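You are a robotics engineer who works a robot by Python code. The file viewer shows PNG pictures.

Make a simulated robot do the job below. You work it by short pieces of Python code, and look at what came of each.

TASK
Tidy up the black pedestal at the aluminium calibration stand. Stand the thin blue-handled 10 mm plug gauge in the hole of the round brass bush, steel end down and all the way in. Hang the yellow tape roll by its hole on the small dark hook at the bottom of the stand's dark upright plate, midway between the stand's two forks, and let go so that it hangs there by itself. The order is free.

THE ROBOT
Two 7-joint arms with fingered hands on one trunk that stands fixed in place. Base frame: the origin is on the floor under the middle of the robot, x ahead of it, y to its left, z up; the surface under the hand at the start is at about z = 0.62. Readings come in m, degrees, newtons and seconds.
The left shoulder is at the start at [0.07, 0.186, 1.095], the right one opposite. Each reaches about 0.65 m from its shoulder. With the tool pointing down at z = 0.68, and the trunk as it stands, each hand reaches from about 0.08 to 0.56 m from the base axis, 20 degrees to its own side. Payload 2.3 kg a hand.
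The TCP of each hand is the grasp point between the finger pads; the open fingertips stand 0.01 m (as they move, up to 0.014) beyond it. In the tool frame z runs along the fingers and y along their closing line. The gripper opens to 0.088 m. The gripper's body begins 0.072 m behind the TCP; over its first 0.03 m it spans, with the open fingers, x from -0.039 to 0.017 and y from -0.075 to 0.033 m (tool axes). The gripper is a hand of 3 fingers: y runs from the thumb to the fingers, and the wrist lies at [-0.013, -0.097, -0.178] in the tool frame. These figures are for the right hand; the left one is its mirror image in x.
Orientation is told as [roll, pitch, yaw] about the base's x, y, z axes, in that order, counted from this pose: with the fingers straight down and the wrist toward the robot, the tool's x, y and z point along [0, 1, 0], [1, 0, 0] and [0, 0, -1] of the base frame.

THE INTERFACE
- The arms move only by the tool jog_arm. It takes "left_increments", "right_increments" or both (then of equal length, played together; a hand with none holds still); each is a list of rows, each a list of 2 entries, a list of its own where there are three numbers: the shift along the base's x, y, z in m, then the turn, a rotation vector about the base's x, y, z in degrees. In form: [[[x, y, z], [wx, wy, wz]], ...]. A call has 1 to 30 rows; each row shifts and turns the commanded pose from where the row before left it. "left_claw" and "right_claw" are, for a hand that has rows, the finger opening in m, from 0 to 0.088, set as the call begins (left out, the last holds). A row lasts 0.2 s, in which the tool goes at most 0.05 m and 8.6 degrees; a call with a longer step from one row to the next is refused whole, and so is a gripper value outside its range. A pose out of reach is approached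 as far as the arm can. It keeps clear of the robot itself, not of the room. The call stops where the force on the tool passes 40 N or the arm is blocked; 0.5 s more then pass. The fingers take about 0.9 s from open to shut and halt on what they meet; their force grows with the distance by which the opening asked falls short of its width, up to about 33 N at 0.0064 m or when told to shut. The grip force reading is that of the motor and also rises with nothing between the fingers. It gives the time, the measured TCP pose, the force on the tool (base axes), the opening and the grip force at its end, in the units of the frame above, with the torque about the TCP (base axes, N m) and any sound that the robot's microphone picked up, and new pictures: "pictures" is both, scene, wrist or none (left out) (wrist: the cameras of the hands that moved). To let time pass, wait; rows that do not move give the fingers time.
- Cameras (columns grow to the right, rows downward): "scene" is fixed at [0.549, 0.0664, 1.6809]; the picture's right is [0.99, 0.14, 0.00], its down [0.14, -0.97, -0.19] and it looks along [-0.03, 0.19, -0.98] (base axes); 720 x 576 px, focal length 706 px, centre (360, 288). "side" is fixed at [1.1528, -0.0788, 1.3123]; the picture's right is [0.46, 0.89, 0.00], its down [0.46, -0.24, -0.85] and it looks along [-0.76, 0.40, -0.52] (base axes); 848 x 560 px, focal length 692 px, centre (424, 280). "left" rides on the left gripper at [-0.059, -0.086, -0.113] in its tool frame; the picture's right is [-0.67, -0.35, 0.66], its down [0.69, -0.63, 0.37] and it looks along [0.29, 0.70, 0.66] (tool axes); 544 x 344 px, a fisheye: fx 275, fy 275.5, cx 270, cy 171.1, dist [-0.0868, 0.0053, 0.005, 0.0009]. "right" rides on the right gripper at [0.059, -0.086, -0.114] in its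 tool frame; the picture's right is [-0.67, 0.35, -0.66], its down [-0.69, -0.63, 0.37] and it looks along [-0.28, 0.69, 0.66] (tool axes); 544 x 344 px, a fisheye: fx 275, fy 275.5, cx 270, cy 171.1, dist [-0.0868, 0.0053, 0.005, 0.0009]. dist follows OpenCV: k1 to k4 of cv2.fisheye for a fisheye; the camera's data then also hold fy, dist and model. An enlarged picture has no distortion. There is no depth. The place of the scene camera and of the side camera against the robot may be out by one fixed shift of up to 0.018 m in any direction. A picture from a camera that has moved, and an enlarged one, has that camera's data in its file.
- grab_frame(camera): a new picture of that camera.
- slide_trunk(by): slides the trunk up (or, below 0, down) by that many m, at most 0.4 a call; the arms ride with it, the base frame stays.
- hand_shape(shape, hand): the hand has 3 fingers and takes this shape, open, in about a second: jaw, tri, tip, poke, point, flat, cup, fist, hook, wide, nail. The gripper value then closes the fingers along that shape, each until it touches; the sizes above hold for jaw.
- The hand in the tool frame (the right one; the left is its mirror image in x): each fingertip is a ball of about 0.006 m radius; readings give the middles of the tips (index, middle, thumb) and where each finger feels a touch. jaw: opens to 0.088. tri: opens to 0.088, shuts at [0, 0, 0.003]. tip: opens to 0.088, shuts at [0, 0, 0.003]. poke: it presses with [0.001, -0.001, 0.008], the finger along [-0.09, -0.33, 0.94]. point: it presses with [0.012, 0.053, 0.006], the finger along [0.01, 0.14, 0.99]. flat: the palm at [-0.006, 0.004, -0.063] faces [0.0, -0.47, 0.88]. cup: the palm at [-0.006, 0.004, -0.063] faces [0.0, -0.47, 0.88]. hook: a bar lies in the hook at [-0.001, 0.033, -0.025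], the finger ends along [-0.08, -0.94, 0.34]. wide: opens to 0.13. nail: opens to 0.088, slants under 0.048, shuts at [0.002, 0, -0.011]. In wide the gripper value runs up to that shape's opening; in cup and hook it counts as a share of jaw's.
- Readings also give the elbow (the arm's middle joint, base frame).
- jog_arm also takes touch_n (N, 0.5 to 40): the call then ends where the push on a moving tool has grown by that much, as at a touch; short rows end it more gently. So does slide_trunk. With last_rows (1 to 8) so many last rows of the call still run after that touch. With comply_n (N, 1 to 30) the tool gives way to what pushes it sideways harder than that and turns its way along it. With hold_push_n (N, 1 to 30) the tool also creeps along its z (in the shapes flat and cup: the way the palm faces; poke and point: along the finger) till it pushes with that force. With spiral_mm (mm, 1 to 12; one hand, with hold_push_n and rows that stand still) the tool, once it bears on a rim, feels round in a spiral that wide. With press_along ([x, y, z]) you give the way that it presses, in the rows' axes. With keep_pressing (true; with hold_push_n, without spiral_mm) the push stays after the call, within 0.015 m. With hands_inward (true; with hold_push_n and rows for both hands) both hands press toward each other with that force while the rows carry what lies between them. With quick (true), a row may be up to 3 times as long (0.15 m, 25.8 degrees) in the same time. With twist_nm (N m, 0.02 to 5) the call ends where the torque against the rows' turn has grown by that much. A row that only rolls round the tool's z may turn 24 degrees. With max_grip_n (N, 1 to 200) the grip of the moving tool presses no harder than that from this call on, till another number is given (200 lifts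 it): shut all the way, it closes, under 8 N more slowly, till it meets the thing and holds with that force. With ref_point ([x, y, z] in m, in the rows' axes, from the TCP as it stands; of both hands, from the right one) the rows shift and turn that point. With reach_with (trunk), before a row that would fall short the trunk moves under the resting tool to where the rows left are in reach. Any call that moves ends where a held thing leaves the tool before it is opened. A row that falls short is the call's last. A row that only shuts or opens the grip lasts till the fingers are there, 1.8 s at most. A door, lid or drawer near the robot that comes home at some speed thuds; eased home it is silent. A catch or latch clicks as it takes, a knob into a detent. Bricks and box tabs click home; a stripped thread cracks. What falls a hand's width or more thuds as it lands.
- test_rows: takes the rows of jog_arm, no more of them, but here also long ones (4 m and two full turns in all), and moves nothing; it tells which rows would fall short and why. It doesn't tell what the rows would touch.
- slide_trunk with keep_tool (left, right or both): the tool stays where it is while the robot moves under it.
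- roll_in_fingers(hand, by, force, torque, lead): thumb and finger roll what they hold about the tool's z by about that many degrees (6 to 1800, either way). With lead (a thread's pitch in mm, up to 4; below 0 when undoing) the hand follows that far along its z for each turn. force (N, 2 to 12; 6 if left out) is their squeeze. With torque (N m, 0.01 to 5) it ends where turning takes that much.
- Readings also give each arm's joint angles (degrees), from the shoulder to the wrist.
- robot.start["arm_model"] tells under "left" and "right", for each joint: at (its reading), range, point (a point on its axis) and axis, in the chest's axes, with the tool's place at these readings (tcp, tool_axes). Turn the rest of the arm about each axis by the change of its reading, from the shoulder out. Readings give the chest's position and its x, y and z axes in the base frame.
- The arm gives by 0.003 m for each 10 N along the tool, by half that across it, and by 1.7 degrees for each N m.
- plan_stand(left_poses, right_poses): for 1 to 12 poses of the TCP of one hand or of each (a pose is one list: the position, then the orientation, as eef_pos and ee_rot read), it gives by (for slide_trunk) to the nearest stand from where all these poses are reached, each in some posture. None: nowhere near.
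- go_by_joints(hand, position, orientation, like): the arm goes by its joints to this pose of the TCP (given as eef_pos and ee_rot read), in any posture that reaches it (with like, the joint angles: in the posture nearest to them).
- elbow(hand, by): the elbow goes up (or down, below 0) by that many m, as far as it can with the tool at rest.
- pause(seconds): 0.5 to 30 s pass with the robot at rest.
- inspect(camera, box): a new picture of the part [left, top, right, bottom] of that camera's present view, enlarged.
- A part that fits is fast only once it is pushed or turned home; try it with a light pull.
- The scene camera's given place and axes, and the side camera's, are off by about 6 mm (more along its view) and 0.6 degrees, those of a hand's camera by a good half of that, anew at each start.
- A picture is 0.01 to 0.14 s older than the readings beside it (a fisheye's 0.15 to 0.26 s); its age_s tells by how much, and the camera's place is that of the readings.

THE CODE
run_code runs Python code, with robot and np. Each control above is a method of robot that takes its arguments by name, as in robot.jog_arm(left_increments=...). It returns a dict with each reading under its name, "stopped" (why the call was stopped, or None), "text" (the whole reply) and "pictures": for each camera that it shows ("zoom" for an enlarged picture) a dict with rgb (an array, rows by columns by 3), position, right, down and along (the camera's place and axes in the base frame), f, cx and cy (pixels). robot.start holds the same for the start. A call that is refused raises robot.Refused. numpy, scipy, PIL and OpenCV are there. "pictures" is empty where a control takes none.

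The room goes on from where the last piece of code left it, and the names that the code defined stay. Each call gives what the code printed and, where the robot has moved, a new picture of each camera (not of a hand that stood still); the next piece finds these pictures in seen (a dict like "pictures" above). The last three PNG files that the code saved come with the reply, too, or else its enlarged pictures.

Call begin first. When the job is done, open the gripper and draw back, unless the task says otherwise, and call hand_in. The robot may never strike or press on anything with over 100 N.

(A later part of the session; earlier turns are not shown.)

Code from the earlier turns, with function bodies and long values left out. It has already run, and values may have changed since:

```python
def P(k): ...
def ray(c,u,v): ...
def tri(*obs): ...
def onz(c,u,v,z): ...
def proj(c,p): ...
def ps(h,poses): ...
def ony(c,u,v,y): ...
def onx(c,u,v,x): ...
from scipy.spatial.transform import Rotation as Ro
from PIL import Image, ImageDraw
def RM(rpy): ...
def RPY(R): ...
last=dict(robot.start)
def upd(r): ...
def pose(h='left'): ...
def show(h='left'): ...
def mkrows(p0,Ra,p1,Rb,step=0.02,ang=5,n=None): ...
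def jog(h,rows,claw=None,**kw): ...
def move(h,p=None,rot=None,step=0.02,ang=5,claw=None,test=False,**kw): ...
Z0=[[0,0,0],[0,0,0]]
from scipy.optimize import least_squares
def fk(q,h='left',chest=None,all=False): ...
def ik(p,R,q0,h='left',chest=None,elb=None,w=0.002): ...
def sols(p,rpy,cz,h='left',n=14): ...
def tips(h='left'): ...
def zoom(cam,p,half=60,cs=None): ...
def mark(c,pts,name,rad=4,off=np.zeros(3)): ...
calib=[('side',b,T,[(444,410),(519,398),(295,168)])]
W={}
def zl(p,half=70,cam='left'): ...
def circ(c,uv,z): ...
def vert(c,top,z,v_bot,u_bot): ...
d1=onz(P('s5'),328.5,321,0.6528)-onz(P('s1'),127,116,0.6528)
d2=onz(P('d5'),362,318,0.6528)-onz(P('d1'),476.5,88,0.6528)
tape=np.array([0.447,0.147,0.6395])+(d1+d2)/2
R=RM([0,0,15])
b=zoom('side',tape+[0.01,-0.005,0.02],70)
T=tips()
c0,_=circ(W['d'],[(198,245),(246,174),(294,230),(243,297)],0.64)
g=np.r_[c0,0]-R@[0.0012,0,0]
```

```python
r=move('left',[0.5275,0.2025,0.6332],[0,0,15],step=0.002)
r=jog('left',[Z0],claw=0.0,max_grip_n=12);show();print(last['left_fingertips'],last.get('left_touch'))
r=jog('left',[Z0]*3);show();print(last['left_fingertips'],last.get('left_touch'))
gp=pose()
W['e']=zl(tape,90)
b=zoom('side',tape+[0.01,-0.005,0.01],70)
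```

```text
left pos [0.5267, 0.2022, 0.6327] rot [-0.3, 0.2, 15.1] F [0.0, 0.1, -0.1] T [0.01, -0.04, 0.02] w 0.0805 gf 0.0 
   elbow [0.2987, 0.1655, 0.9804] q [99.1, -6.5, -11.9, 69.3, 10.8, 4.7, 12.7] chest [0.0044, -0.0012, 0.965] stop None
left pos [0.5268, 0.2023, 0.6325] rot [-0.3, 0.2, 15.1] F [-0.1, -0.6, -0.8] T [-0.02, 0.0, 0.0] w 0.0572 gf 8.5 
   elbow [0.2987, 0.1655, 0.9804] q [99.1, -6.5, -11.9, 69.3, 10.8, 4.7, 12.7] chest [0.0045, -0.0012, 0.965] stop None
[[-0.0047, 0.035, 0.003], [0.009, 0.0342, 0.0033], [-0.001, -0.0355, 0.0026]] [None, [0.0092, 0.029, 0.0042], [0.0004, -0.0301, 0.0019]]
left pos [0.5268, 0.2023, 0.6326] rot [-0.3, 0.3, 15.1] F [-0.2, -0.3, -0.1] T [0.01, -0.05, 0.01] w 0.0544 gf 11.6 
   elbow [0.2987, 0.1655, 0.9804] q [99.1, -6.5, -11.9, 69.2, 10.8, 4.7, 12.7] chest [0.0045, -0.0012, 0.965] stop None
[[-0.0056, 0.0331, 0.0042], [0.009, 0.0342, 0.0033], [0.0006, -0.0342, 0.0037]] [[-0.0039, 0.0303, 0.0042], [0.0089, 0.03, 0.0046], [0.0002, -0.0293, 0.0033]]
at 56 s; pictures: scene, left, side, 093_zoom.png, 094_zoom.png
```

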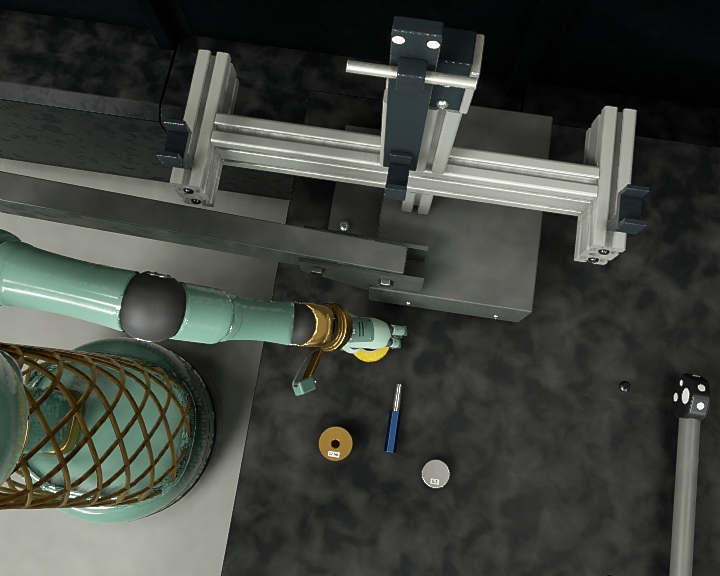

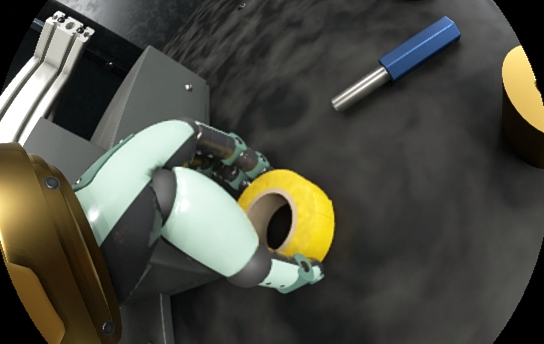

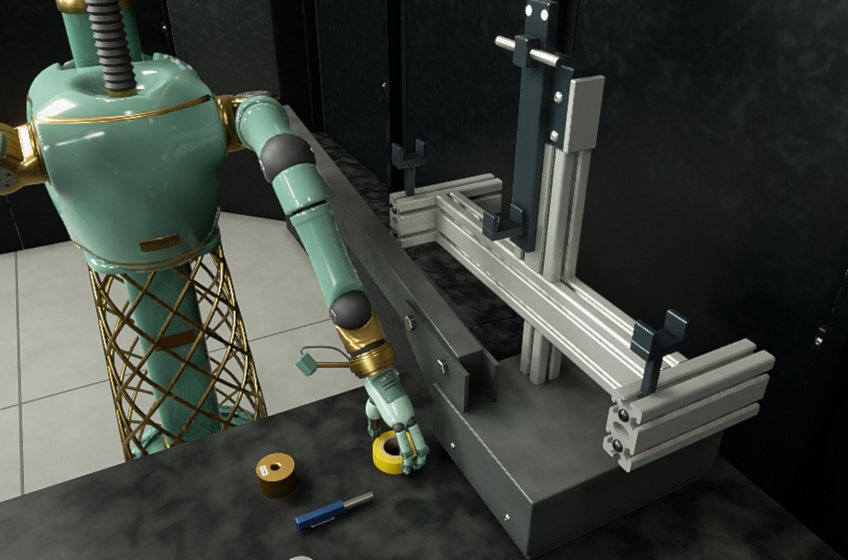

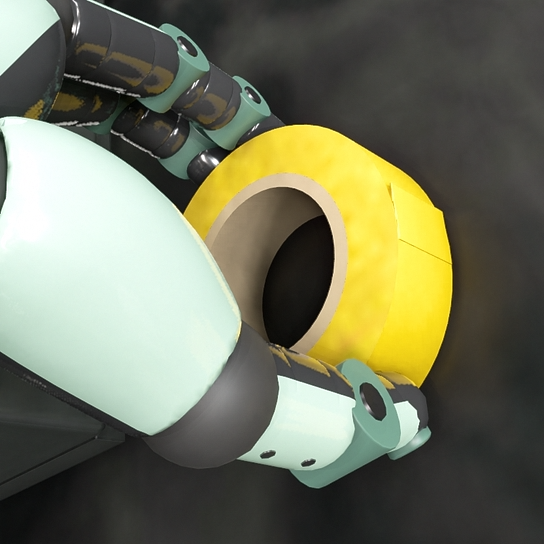

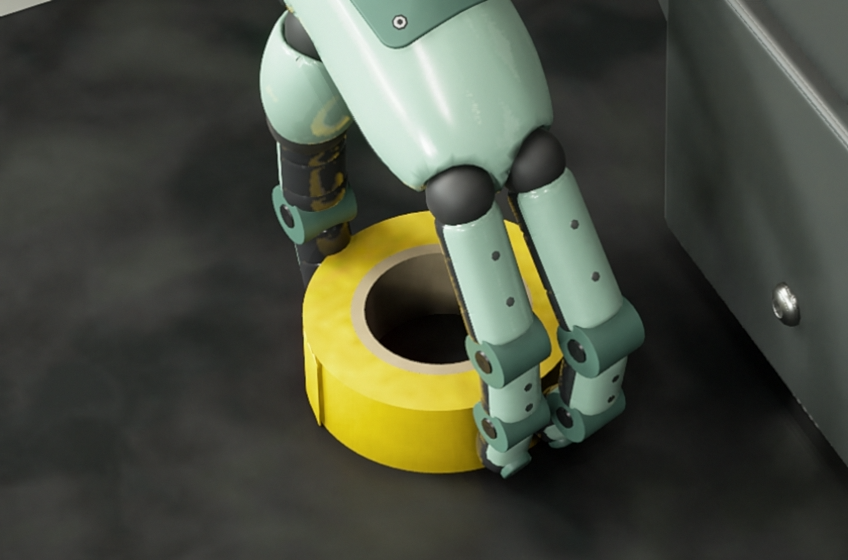

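```python
r=move('left',[0.525,0.198,0.665],[0,0,15],step=0.006)
print(last['left_fingertips'],last.get('left_touch'))
r=move('left',[0.50,0.16,0.76],[0,0,5],step=0.012)
r=upd(robot.slide_trunk(by=0.10));show()
r=move('left',[0.52,0.17,0.96],[25,0,0],step=0.012,ang=3)
print(last['left_fingertips'],last.get('left_touch'))
W['f']=zl(pose()[0],90)
```

```text
left pos [0.5247, 0.1999, 0.6631] rot [0.2, -0.1, 15.0] F [-1.2, -0.2, 0.4] T [0.0, 0.0, 0.03] w 0.0539 gf 12.4 
   elbow [0.2965, 0.1581, 1.0094] q [106.8, -8.1, -11.4, 76.4, 10.8, 4.3, 12.6] chest [0.0044, -0.0012, 0.965] stop None
[[-0.0056, 0.0331, 0.0042], [0.009, 0.0342, 0.0033], [-0.0013, -0.0333, 0.0027]] [[-0.0034, 0.0303, 0.0045], [0.0097, 0.0311, 0.0042], [0.0001, -0.0294, 0.003]]
left pos [0.4998, 0.1591, 0.7631] rot [0.2, 0.2, 4.9] F [0.5, -0.6, -0.5] T [0.0, 0.02, -0.01] w 0.0537 gf 11.8 
   elbow [0.2566, 0.1575, 1.0966] q [131.6, -7.6, -2.2, 95.7, 4.2, 0.7, 7.1] chest [0.004, -0.0014, 0.965] stop None
left pos [0.5008, 0.1586, 0.8616] rot [0.2, 0.2, 4.9] F [0.7, -0.2, -0.5] T [0.01, -0.02, -0.01] w 0.0537 gf 12.4 
   elbow [0.2583, 0.1561, 1.1991] q [131.4, -7.8, -2.3, 95.7, 0.7, 0.9, 10.8] chest [0.0059, -0.0022, 1.0655] stop None
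left pos [0.5209, 0.1707, 0.9597] rot [24.7, -0.4, -0.1] F [1.3, 0.3, -0.3] T [-0.03, -0.01, 0.03] w 0.0533 gf 11.4 
   elbow [0.2324, 0.1521, 1.2205] q [140.0, -7.1, 10.7, 83.0, -57.8, -34.4, 47.0] chest [0.0056, -0.0024, 1.066] stop None
[[-0.0056, 0.0331, 0.0042], [0.0096, 0.0344, 0.0036], [0.0, -0.0336, 0.0022]] [[-0.0042, 0.0295, 0.0041], [0.0088, 0.0304, 0.005], [0.0005, -0.0291, 0.0031]]
at 66 s; pictures: scene, right, left, side, 101_zoom.png
```

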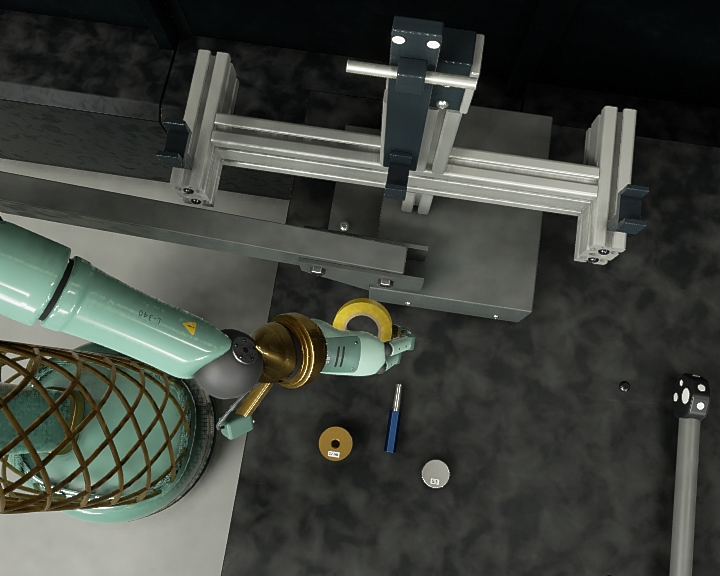

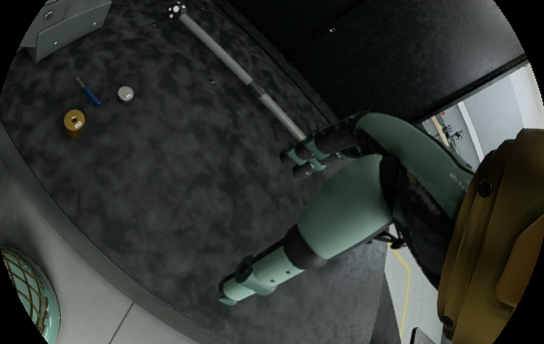

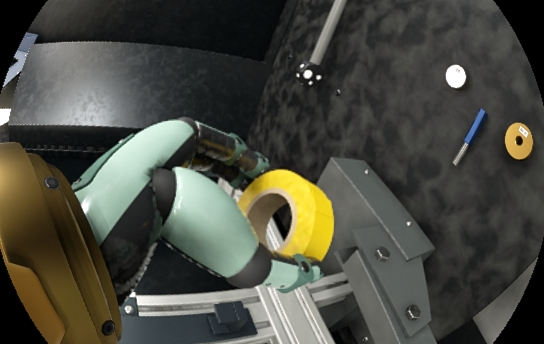

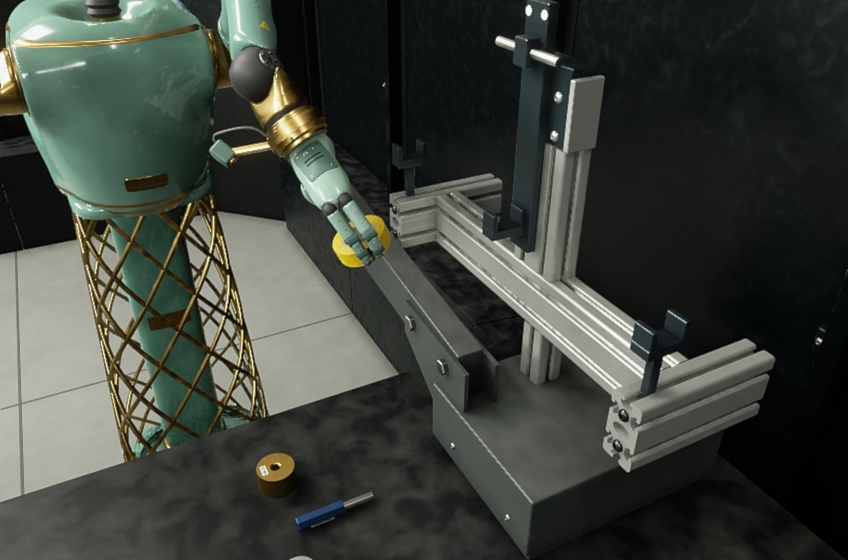

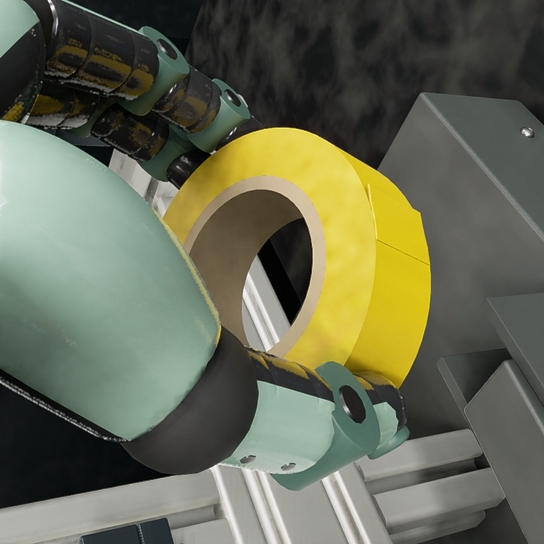

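```python
def rect_pts(y0,y1,z0,z1,d=0.5):
    ys=np.arange(y0,y1+1e-6,d);zs=np.arange(z0,z1+1e-6,d)
    return np.r_[np.c_[ys,0*ys+z0],np.c_[ys,0*ys+z1],np.c_[0*zs+y0,zs],np.c_[0*zs+y1,zs]]
HP=np.r_[rect_pts(0,5,0,30),rect_pts(0,44,0,10),rect_pts(38,44,0,30),rect_pts(44,46,-25,80)]
def clear(cy,cz,phi,h=12.3,w=10,Rr=30.5):
    f=np.radians(phi);a=np.array([np.sin(f),-np.cos(f)]);u=np.array([np.cos(f),np.sin(f)])
    d=HP-[cy,cz];A=np.abs(d@a)-w;U=np.abs(np.abs(d@u)-(h+Rr)/2)-(Rr-h)/2
    sd=np.hypot(np.maximum(A,0),np.maximum(U,0))+np.minimum(np.maximum(A,U),0)
    return sd.min()
for phi in [0,20,30,40,45,50,55,60,70,80,90]:
    print('phi',phi)
    for cz in [46,40,34,28,24,20,16,12,10,8,6,4]:
        ys=np.arange(-12,20.1,0.5);c=[clear(y,cz,phi) for y in ys];i=np.argmax(c)
        print('  z%d y%.1f c%.1f'%(cz,ys[i],c[i]),end=';')
    print()
```

```text
phi 0
  z46 y0.0 c9.4;  z40 y0.0 c7.3;  z34 y0.0 c7.3;  z28 y0.0 c7.3;  z24 y-3.0 c4.0;  z20 y-7.0 c0.0;  z16 y-11.0 c-4.0;  z12 y-12.0 c-8.0;  z10 y-12.0 c-9.0;  z8 y-12.0 c-8.0;  z6 y-12.0 c-6.0;  z4 y-12.0 c-6.0;
phi 20
  z46 y-4.0 c12.4;  z40 y-1.5 c9.6;  z34 y-0.5 c8.2;  z28 y-0.5 c6.4;  z24 y0.0 c5.5;  z20 y1.0 c4.8;  z16 y-2.0 c0.8;  z12 y-6.0 c-2.5;  z10 y-8.0 c-4.0;  z8 y-10.0 c-5.6;  z6 y-12.0 c-7.1;  z4 y-12.0 c-8.6;
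phi 30
  z46 y-8.0 c13.7;  z40 y-4.5 c9.7;  z34 y-2.5 c7.8;  z28 y-0.5 c6.2;  z24 y0.5 c5.2;  z20 y1.5 c4.2;  z16 y2.5 c3.2;  z12 y-1.0 c-0.3;  z10 y-3.0 c-1.8;  z8 y-5.0 c-3.2;  z6 y-7.0 c-4.7;  z4 y-9.0 c-6.2;
phi 40
  z46 y-12.0 c15.0;  z40 y-8.0 c10.6;  z34 y-4.5 c7.5;  z28 y-2.5 c5.3;  z24 y-1.0 c3.8;  z20 y0.5 c2.4;  z16 y2.0 c1.0;  z12 y4.0 c1.5;  z10 y2.5 c0.3;  z8 y0.5 c-1.2;  z6 y-1.5 c-2.5;  z4 y-3.5 c-4.0;
phi 45
  z46 y-12.0 c13.6;  z40 y-10.5 c11.6;  z34 y-6.0 c7.4;  z28 y-3.5 c4.9;  z24 y-1.5 c3.1;  z20 y0.0 c1.6;  z16 y1.5 c-0.1;  z12 y4.0 c0.7;  z10 y5.0 c1.6;  z8 y3.0 c-0.1;  z6 y1.0 c-1.5;  z4 y-1.0 c-2.9;
phi 50
  z46 y-12.0 c12.2;  z40 y-12.0 c12.2;  z34 y-7.5 c7.6;  z28 y-4.5 c4.7;  z24 y-2.5 c2.7;  z20 y-1.0 c0.8;  z16 y1.5 c-0.9;  z12 y4.5 c-0.1;  z10 y6.0 c0.8;  z8 y6.0 c1.0;  z6 y4.0 c-0.7;  z4 y2.0 c-2.0;
phi 55
  z46 y-12.0 c10.9;  z40 y-12.0 c10.9;  z34 y-9.5 c8.4;  z28 y-5.5 c4.4;  z24 y-3.5 c2.4;  z20 y-1.5 c0.4;  z16 y1.0 c-1.5;  z12 y5.5 c-0.7;  z10 y6.5 c0.4;  z8 y7.5 c1.4;  z6 y7.0 c0.4;  z4 y4.5 c-1.2;
phi 60
  z46 y-12.0 c9.5;  z40 y-12.0 c9.5;  z34 y-12.0 c9.5;  z28 y-7.0 c4.5;  z24 y-5.0 c2.1;  z20 y-2.5 c-0.1;  z16 y1.0 c-2.1;  z12 y6.0 c-1.1;  z10 y7.5 c-0.1;  z8 y8.5 c1.0;  z6 y9.5 c1.7;  z4 y7.5 c-0.1;
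phi 70
  z46 y-12.0 c6.9;  z40 y-12.0 c6.8;  z34 y-12.0 c6.8;  z28 y-12.0 c6.1;  z24 y-7.5 c2.3;  z20 y-4.5 c-0.5;  z16 y0.0 c-2.7;  z12 y8.0 c-1.7;  z10 y9.5 c-0.5;  z8 y11.5 c0.8;  z6 y12.5 c2.3;  z4 y12.5 c2.1;
phi 80
  z46 y-12.0 c4.6;  z40 y-12.0 c4.3;  z34 y-12.0 c4.3;  z28 y-12.0 c4.3;  z24 y-12.0 c4.3;  z20 y-12.0 c0.4;  z16 y-12.0 c-0.6;  z12 y-12.0 c-1.3;  z10 y13.5 c0.4;  z8 y15.5 c2.4;  z6 y17.5 c4.4;  z4 y17.5 c4.4;
phi 90
  z46 y20.0 c5.0;  z40 y-12.0 c2.0;  z34 y-12.0 c2.0;  z28 y-12.0 c2.0;  z24 y-12.0 c2.0;  z20 y-12.0 c2.0;  z16 y-12.0 c2.0;  z12 y-12.0 c2.0;  z10 y17.5 c2.3;  z8 y19.5 c4.3;  z6 y20.0 c5.0;  z4 y20.0 c5.0;
at 66 s; pictures: none, as the robot has not moved
```

```python
for phi in range(25,91,5):
    best=max((round(clear(y,z,phi),2),-abs(z-8),y,z) for y in np.arange(0,22,0.25) for z in np.arange(0,18.01-(phi-25)*0.2,0.25))
    print(phi,best)
r=move('left',[0.532,0.26,0.99],[30,0,0],step=0.01,ang=3)
r=move('left',[0.532,0.26,0.99],[30,0,0],step=0.01,ang=3)
print(last['left_fingertips'],last.get('left_touch'))
cal={}
cal['pose']=pose()
cal['s']=zoom('scene',[0.552,0.285,0.99],80);cal['d']=zoom('side',[0.552,0.285,0.985],85)
cal['w']=zl([0.532,0.33,0.945],80)
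```

```text
25 (np.float64(4.14), np.float64(-10.0), np.float64(2.0), np.float64(18.0))
30 (np.float64(3.41), np.float64(-9.0), np.float64(2.25), np.float64(17.0))
35 (np.float64(2.12), np.float64(-5.25), np.float64(3.0), np.float64(13.25))
40 (np.float64(1.75), np.float64(-3.5), np.float64(4.0), np.float64(11.5))
45 (np.float64(1.64), np.float64(-2.0), np.float64(5.0), np.float64(10.0))
50 (np.float64(1.5), np.float64(-0.5), np.float64(6.5), np.float64(8.5))
55 (np.float64(1.62), np.float64(-0.5), np.float64(7.75), np.float64(7.5))
60 (np.float64(1.92), np.float64(-1.5), np.float64(9.5), np.float64(6.5))
65 (np.float64(2.43), np.float64(-2.5), np.float64(11.5), np.float64(5.5))
70 (np.float64(3.14), np.float64(-3.0), np.float64(15.0), np.float64(5.0))
75 (np.float64(4.3), np.float64(-3.0), np.float64(16.5), np.float64(5.0))
80 (np.float64(5.29), np.float64(-3.0), np.float64(18.0), np.float64(5.0))
85 (np.float64(5.86), np.float64(-2.5), np.float64(19.75), np.float64(5.5))
90 (np.float64(6.5), np.float64(-3.0), np.float64(21.5), np.float64(5.0))
left pos [0.5285, 0.2601, 0.9902] rot [29.9, 0.0, -0.2] F [0.2, -0.1, -0.6] T [-0.02, 0.0, 0.0] w 0.0519 gf 11.8 
   elbow [0.2299, 0.1988, 1.2312] q [141.5, 3.9, 5.5, 79.9, -60.0, -34.6, 32.5] chest [0.0056, 0.0002, 1.0665] stop None
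left pos [0.5328, 0.2597, 0.9906] rot [30.0, 0.1, 0.3] F [-0.4, 0.1, -0.4] T [0.01, 0.01, 0.0] w 0.053 gf 12.5 
   elbow [0.2313, 0.1988, 1.2253] q [140.4, 3.7, 5.9, 77.9, -59.4, -35.8, 31.9] chest [0.0057, 0.0001, 1.0665] stop None
[[-0.005, 0.033, 0.0031], [0.0094, 0.0342, 0.0037], [-0.001, -0.033, 0.0021]] [[-0.004, 0.0291, 0.0034], [0.0089, 0.0298, 0.0041], [-0.0015, -0.029, 0.003]]
at 69 s; pictures: scene, left, side, 105_zoom.png, 106_zoom.png, 108_zoom.png
```

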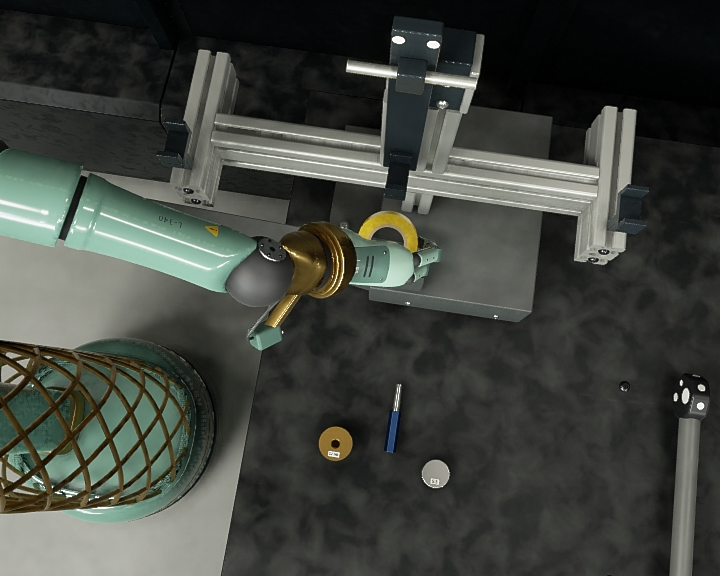

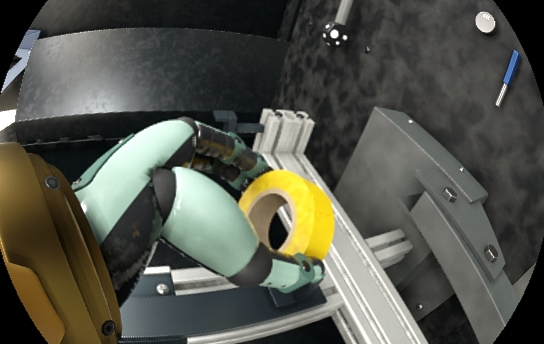

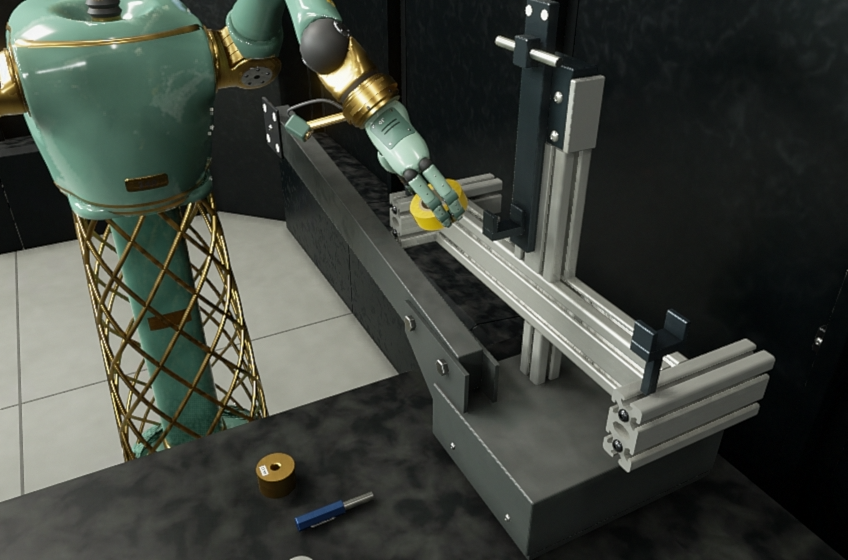

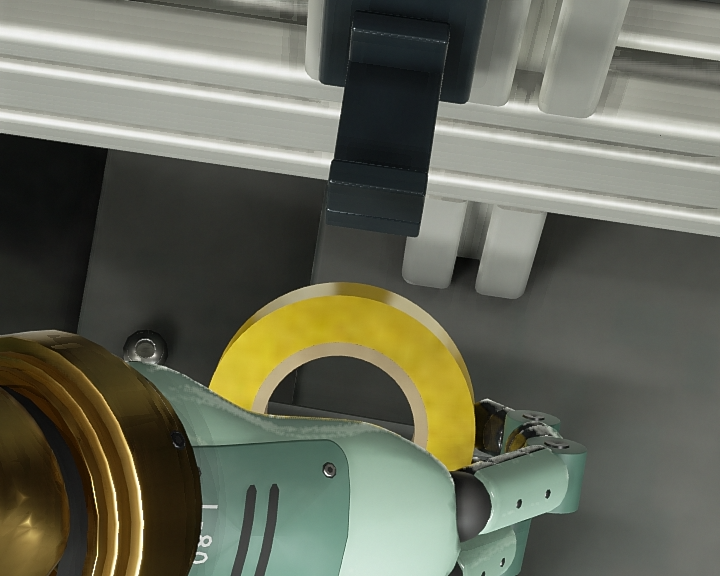

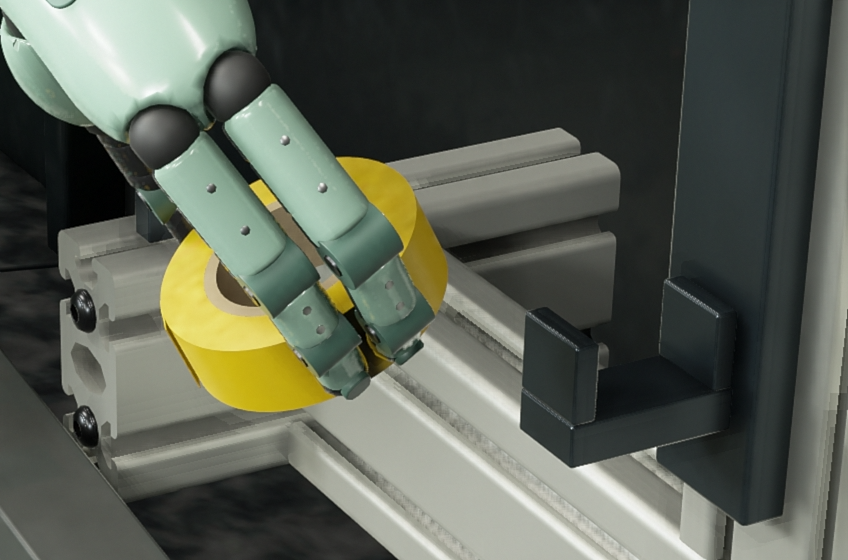

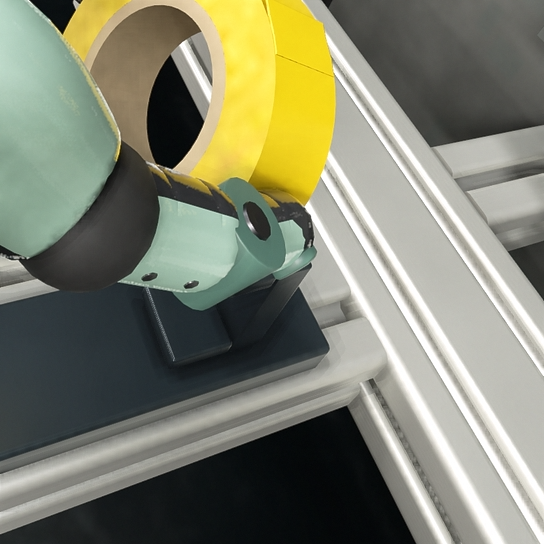

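```python
import cv2
from scipy.ndimage import map_coordinates, gaussian_filter
RO,RI,RC,HW=0.0303,0.0169,0.0198,0.0098
def circle(cen,R,rad,zf,n=360):
    t=np.linspace(0,2*np.pi,n,endpoint=False)
    return cen+(np.c_[rad*np.cos(t),rad*np.sin(t),np.full(n,zf)])@R.T
def projN(c,X):
    q=X-c['position'];return np.c_[c['cx']+c['f']*(q@c['right'])/(q@c['along']),c['cy']+c['f']*(q@c['down'])/(q@c['along'])]
def cdist(c,cen,R,rad,zf,uv):
    U=projN(c,circle(cen,R,rad,zf,720));out=[]
    for p in uv:
        i=np.argmin(((U-p)**2).sum(1));t=U[(i+1)%720]-U[i-1];t/=np.linalg.norm(t);d=p-U[i];out.append(t[0]*d[1]-t[1]*d[0])
    return out
def draw_ring(c,cen,R,name,extra=None,scale=1):
    im=np.ascontiguousarray(c['rgb']).copy()
    for rad,zf in [(RO,-HW),(RO,HW),(RI,-HW),(RC,-HW),(RI,HW)]:
        for u,v in projN(c,circle(cen,R,rad,zf,90)): cv2.circle(im,(int(round(u)),int(round(v))),1,(255,0,0) if zf<0 else (0,80,255),-1)
    if extra is not None:
        for u,v in projN(c,np.array(extra)): cv2.circle(im,(int(round(u)),int(round(v))),2,(0,255,0),-1)
    Image.fromarray(im).save(name)
obs=[(cal['s'],RO,-HW,[(345,295),(474,430),(209,390),(440,338),(250,328)]),(cal['s'],RC,-HW,[(340,342),(427,430),(252,410)]),(cal['s'],RI,-HW,[(340,355),(414,430),(266,412)]),(cal['s'],RO,HW,[(345,282),(262,306)]),
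     (cal['d'],RO,-HW,[(160,300),(230,351),(355,157),(417,210),(186,236),(185,341)]),(cal['d'],RO,HW,[(270,412),(448,275),(215,399),(320,404)]),(cal['d'],RC,-HW,[(204,280),(245,316)]),(cal['d'],RI,-HW,[(217,280),(245,306)])]
def fit_ring(obs,c0,Ra,rot=True):
    def f(x):
        R=Ra@Ro.from_rotvec([x[3],x[4],0]).as_matrix() if rot else Ra
        e=[]
        for c,rad,zf,uv in obs: e+=cdist(c,c0+x[:3],R,rad,zf,np.array(uv,float))
        return np.r_[e,x[3:]*1.0]
    s=least_squares(f,np.zeros(5),loss='soft_l1',diff_step=None,x_scale=[.001,.001,.001,.02,.02],jac='3-point')
    R=Ra@Ro.from_rotvec([s.x[3],s.x[4],0]).as_matrix() if rot else Ra
    return c0+s.x[:3],R,np.degrees(s.x[3:]),s.fun
p,R=cal['pose'];RINT=np.array([0.0012,0.0003,0.0033]);cr=p+R@RINT
cen,Rr,tilt,res=fit_ring(obs,cr+[0.017,-0.005,0.005],R)
print(cr,cen,cen-cr,tilt,np.round(res,1))
draw_ring(cal['s'],cen,Rr,'a.png');draw_ring(cal['d'],cen,Rr,'b.png')
# wrist: ring in the tool frame
wobs=[(W['f'],RO,-HW,[(280,127),(377,245),(163,218),(220,146),(355,345)]),(W['f'],RO,HW,[(431,270),(412,370),(390,180)]),(W['f'],RC,-HW,[(265,176),(326,255),(184,245),(300,343)]),(W['f'],RI,-HW,[(262,190),(312,255),(191,252),(285,337)]),(W['f'],RI,HW,[(243,305),(265,243),(300,218)])]
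pw,Rw=W['f']['tcp'];c2,R2,t2,res=fit_ring(wobs,pw+Rw@RINT,Rw);print('wrist',Rw.T@(c2-pw),t2,np.round(res,1));draw_ring(W['f'],c2,R2,'c.png')
```

```text
[0.5331 0.2624 0.9883] [0.5513 0.2535 0.9913] [ 0.0182 -0.0089  0.003 ] [-2.1438 -1.9349] [ 1.1  2.9  0.5  0.5  1.5  0.9  2.2 -0.3  0.9  2.   0.7  3.9 -0.   2.1
 -0.8  0.8 -5.4 -0.9  1.9  2.9 -0.2  1.8  0.6  2.8 -0.4  4.  -0.  -0.
 -0. ]
wrist [ 0.0018 -0.0049  0.0014] [-1.6567 -0.646 ] [-0.7 -1.1  1.3 -1.   1.7  0.7 -0.5  0.1 -0.2  0.1  0.7 -1.7  0.   1.
  0.7 -0.  -2.  -0.4  0.3 -0.  -0. ]
at 69 s; pictures: a.png, b.png, c.png
```

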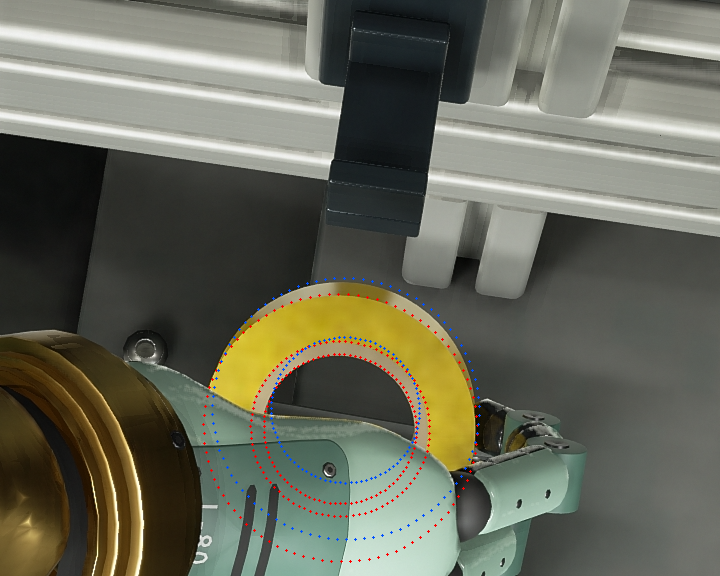

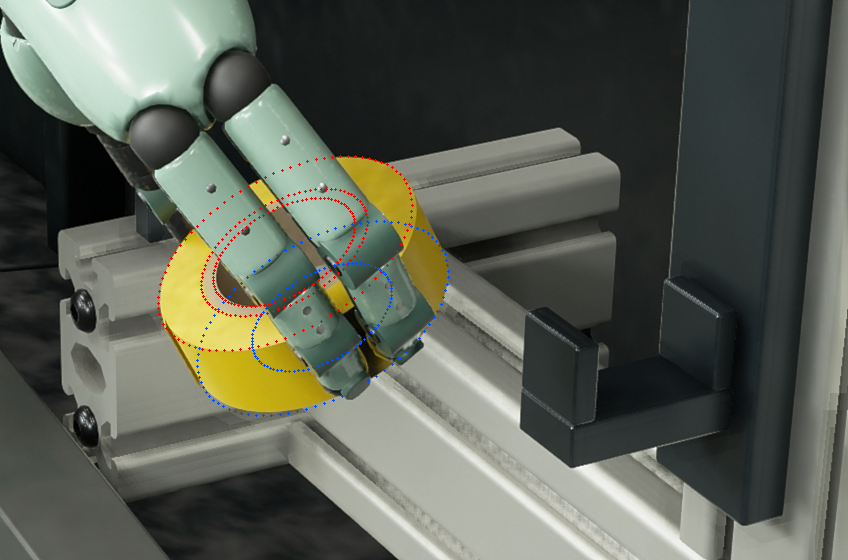

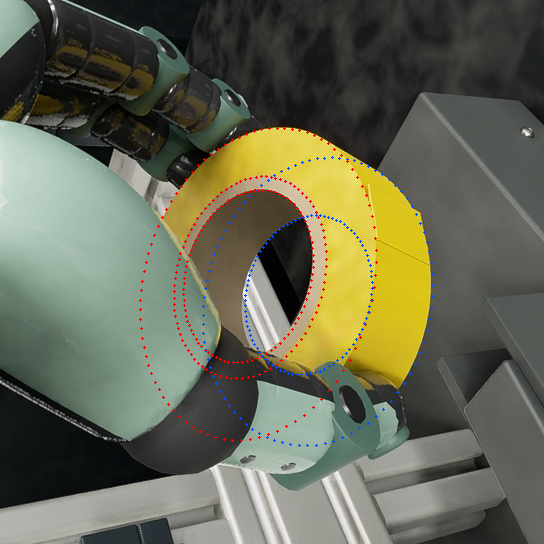

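```python
RO,RI,RC=0.030,0.0167,0.0196
cen,Rr,tilt,res=fit_ring(obs,cen,R);print(cen,tilt,np.round(res,1))
OFF=cen-cr;Rrel=R.T@Rr
H0=np.array([0.5524,0.3177,0.9363]);Rh=Ro.from_euler('xyz',[0,-0.8,-0.6],degrees=True).as_matrix()
def tgt(y,z,phi,x=0):
    Rt=Rh@RM([phi,0,0])@Rrel.T
    return H0+Rh@np.array([x,y,z])/1000-OFF-Rt@RINT,Rt
def state():
    p,R=pose();c=Rh.T@(p+R@RINT+OFF-H0)*1000;a=RPY(Rh.T@R@Rrel);return np.round(c,1),np.round(a,1)
path=[(-10,55,28),(-1.5,40,28),(0,27,28),(2,18,28),(3,13.5,35),(5,10,45),(7.75,7.5,55),(11.5,5.5,65),(16.5,4,75),(20,3,90)]
rows=[];p0,Ra=pose()
for w in path:
    p1,Rb=tgt(*w);rows+=mkrows(p0,Ra,p1,Rb,n=2);p0,Ra=p1,Rb
print(robot.test_rows(left_increments=rows)['text'])
def go(y,z,phi,x=0,step=0.003,ang=1.5,touch=3,quiet=False):
    p0,Ra=pose();p1,Rb=tgt(y,z,phi,x)
    r=jog('left',mkrows(p0,Ra,p1,Rb,step,ang)[:30],touch_n=touch)
    if not quiet: print('->',(x,y,z,phi),'at',*state(),'F',last['left_wrist_force'],'T',last['left_torque'],'w',last['left_gripper_width'],r['stopped'])
    return r
def hookpts():
    return [H0+Rh@np.array([sx*0.0114,y,z]) for sx in(-1,1) for y,z in [(0,0),(0,.0295),(.0053,.0295),(.0385,.0295),(.0385,.0103),(0,.0103)]]
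def look(half=60):
    p,R=pose();c=p+R@RINT+OFF
    a=zoom('scene',H0+[0,0.005,0.02],half);b=zoom('side',H0+[0,0.005,0.02],int(half*1.18))
    draw_ring(a,c,R@Rrel,'a.png',hookpts());draw_ring(b,c,R@Rrel,'b.png',hookpts());return a,b
print(state())
go(-10,55,28,step=0.005);go(-2,46,28)
a,b=look()
```

```text
[0.5513 0.2535 0.9913] [-2.1439 -1.9353] [ 1.1  2.9  0.5  0.5  1.5  0.9  2.2 -0.3  0.9  2.   0.7  3.9 -0.   2.1
 -0.8  0.8 -5.4 -0.9  1.9  2.9 -0.2  1.8  0.6  2.8 -0.4  4.  -0.  -0.
 -0. ]
every row is in reach
left fingertips at the last pose, as now bent (base frame): [[0.567, 0.347, 0.93], [0.567, 0.348, 0.944], [0.501, 0.345, 0.933]]
(array([  0.3, -64.2,  55. ]), array([28.1, -1. , -0.1]))
-> (0, -10, 55, 28) at [ -0.9 -11.5  54.5] [28.   0.1 -0.1] F [-0.9, 0.0, 0.5] T [0.04, -0.01, 0.0] w 0.053 None
-> (0, -2, 46, 28) at [ 0.5 -2.  44.9] [28.   0.1 -0.1] F [-1.3, -0.6, -0.5] T [0.0, 0.01, -0.01] w 0.0538 None
at 74 s; pictures: scene, left, side, a.png, b.png
```

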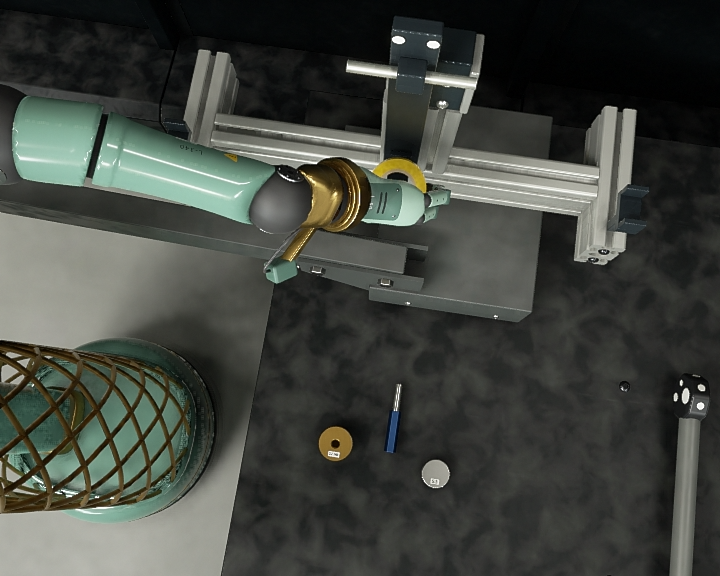

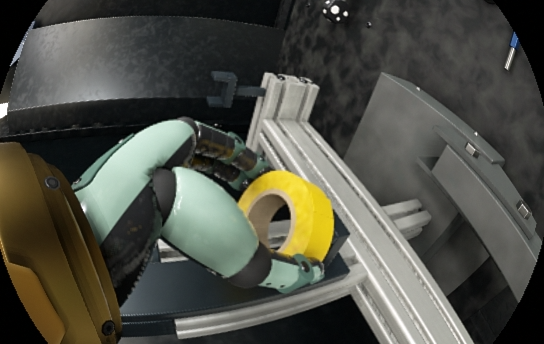

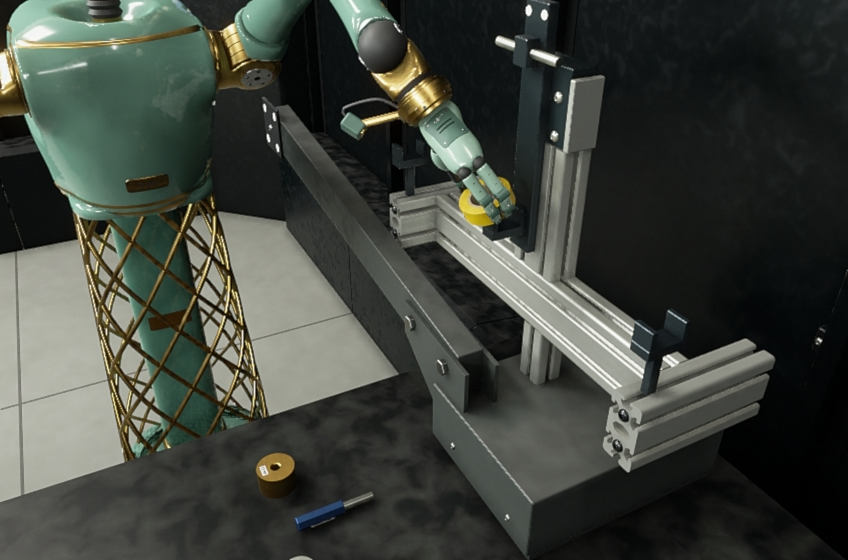

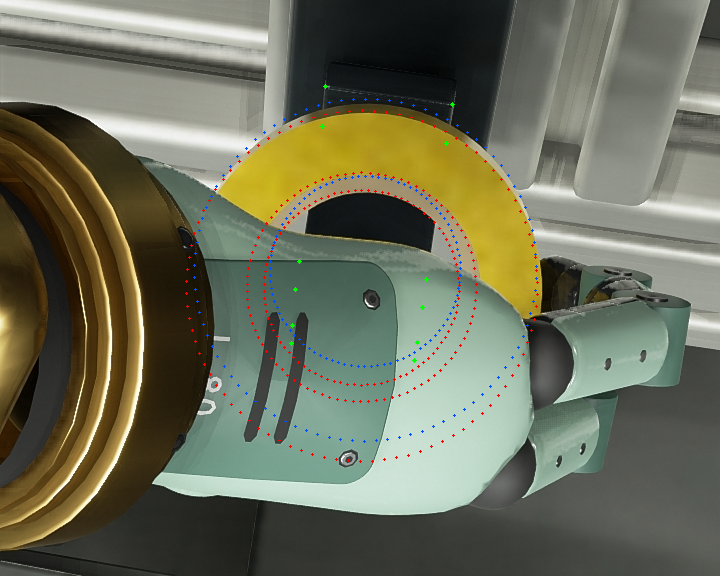

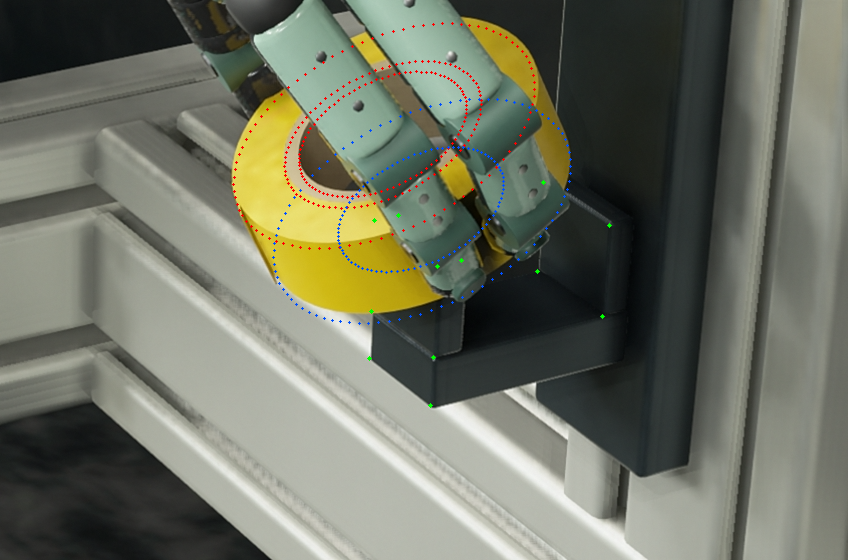

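```python
def snap(c,cen,R,rad,zf,uv,rng=5):
    img=gaussian_filter(c['rgb'].astype(float),(1,1,0));U=projN(c,circle(cen,R,rad,zf,720));out=[]
    for p in np.array(uv,float):
        i=np.argmin(((U-p)**2).sum(1));t=U[(i+1)%720]-U[i-1];t/=np.linalg.norm(t);n=np.array([-t[1],t[0]])
        s=np.arange(-rng,rng+.01,.25);prof=0
        for k in(-2,0,2):
            Q=p+k*t+s[:,None]*n
            prof=prof+np.stack([map_coordinates(img[...,j],[Q[:,1],Q[:,0]],order=1,mode='nearest') for j in range(3)],1)
        g=np.linalg.norm(np.gradient(prof,axis=0),axis=1);out.append(p+s[np.argmax(g)]*n)
    return np.array(out)
def fit2(obs,c0,Ra,free=False,prior=20):
    # obs: (cam,kind,face,uv)
    rad={'o':RO,'i':RI,'c':RC}
    obs=[(c,k,fc,snap(c,c0,Ra,rad[k],fc*HW,uv,4)) for c,k,fc,uv in obs]
    def f(x):
        R=Ra@Ro.from_rotvec([x[3]/57.3,x[4]/57.3,0]).as_matrix();e=[]
        d=x[5:]/1000*free;rr={'o':RO+d[0],'i':RI+d[1],'c':RC+d[2]}
        for c,k,fc,uv in obs: e+=cdist(c,c0+x[:3]/1000,R,rr[k],fc*(HW+d[3]),uv)
        return np.r_[e,x[3:5]/prior,x[5:]*0.1]
    s=least_squares(f,np.zeros(9),loss='soft_l1',jac=lambda x:np.array([(f(x+d)-f(x-d))/0.1 for d in np.eye(9)*0.05]).T)
    print('dx',np.round(s.x,2),'res',np.round(s.fun[:-6],1))
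    return c0+s.x[:3]/1000,Ra@Ro.from_rotvec([s.x[3]/57.3,s.x[4]/57.3,0]).as_matrix(),s.x[5:]
p,R=pose()
o2=[(a,'o',-1,[(365,112),(541,290),(215,196),(495,170),(290,130),(525,222)]),(a,'c',-1,[(365,176),(478,272),(272,226),(435,198)]),(a,'i',-1,[(365,192),(458,260),(290,230),(425,209)]),(a,'o',1,[(365,104),(300,117)]),
    (b,'o',-1,[(233,180),(320,241),(470,17),(534,75),(262,104),(265,226),(505,29),(360,239)]),(b,'o',1,[(360,313),(310,305),(570,160),(415,305),(285,291)]),(b,'c',-1,[(284,160),(335,200),(295,185)]),(b,'i',-1,[(299,160),(335,191),(306,177)])]
cen2,Rr2,dd=fit2(o2,p+R@RINT+OFF,R@Rrel,True)
print(RO+dd[0]/1e3,RI+dd[1]/1e3,RC+dd[2]/1e3,HW+dd[3]/1e3)
print(Rh.T@(cen2-H0)*1000,RPY(Rh.T@Rr2),state())
RO+=dd[0]/1e3;RI+=dd[1]/1e3;RC+=dd[2]/1e3;HW+=dd[3]/1e3
draw_ring(a,cen2,Rr2,'a.png',hookpts());draw_ring(b,cen2,Rr2,'b.png',hookpts())
```

```text
dx [ 0.54 -1.04  2.23  1.58 -0.15 -0.13 -0.3  -0.13 -0.47] res [ 0.2 -0.3 -0.8  1.2 -0.3  1.   0.1 -0.1 -2.3  0.6 -0.1 -0.5  0.6  0.4
  2.7  1.7 -0.4 -0.1 -0.3 -4.6  0.   0.6 -1.6 -0.3  0.5  0.5 -2.8 -0.7
  0.2  0.2 -0.1  0.3  0.2 -0.6 -0.2]
0.029871252020243478 0.0164025088851975 0.01947049979723882 0.009325148537202541
[ 1.0676 -3.0179 47.1434] [27.8142  1.521   0.6025] (array([ 0.5, -2. , 44.9]), array([28. ,  0.1, -0.1]))
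at 74 s; pictures: a.png, b.png
```

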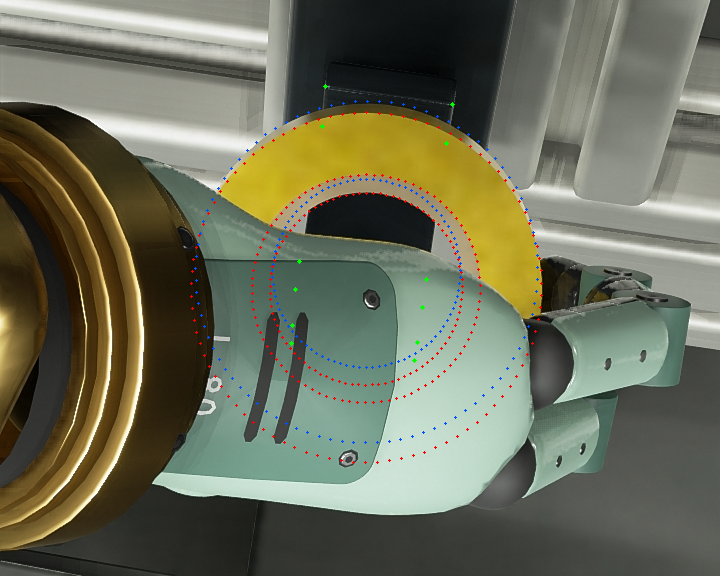

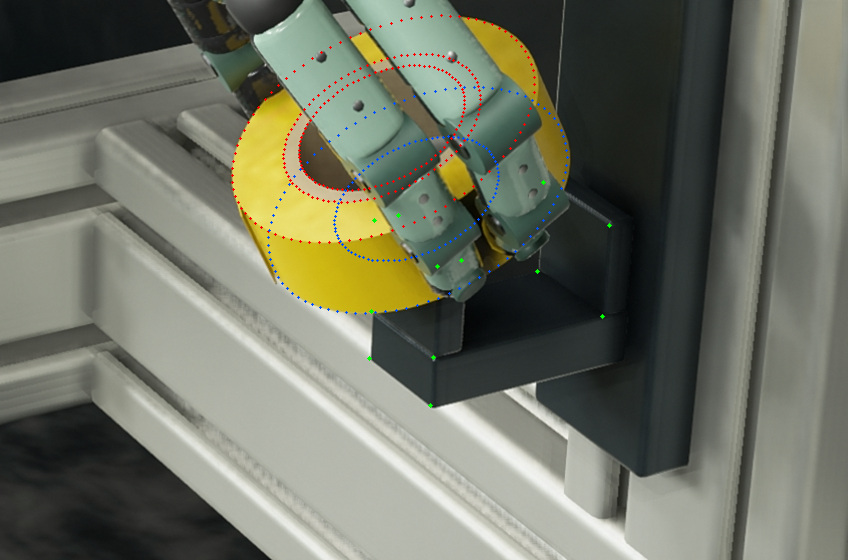

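```python
p,R=pose();OFF=cen2-(p+R@RINT)
Rrel=Ro.from_matrix([Rrel,R.T@Rr2]).mean(weights=[0.35,0.65]).as_matrix();print(OFF,Ro.from_matrix(Rrel).as_rotvec(degrees=True))
for w in [(-2,40,27),(0,30,27),(1.3,23,27)]:
    r=go(*w,step=0.002)
    if r['stopped']:break
a,b=look();W['g']=zl(pose()[0],80)
Image.fromarray(W['g']['rgb']).save('c.png')
```

```text
[ 0.0187 -0.0099  0.0052] [-1.1164 -2.0354  0.0192]
-> (0, -2, 40, 27) at [-0.6  0.2 41.1] [27.2  0.2  0.3] F [-0.6, -0.2, 0.3] T [-0.01, -0.02, 0.04] w 0.0537 None
-> (0, 0, 30, 27) at [ 0.5 -0.6 29.4] [27.  -0.4 -0.2] F [-0.5, 0.1, -0.2] T [0.0, 0.02, 0.01] w 0.0535 None
-> (0, 1.3, 23, 27) at [ 0.1 -0.5 24.5] [27.  -0.3 -0.2] F [-0.8, 0.0, -1.0] T [0.0, -0.01, 0.0] w 0.0535 None
at 78 s; pictures: scene, left, side, a.png, b.png, c.png
```

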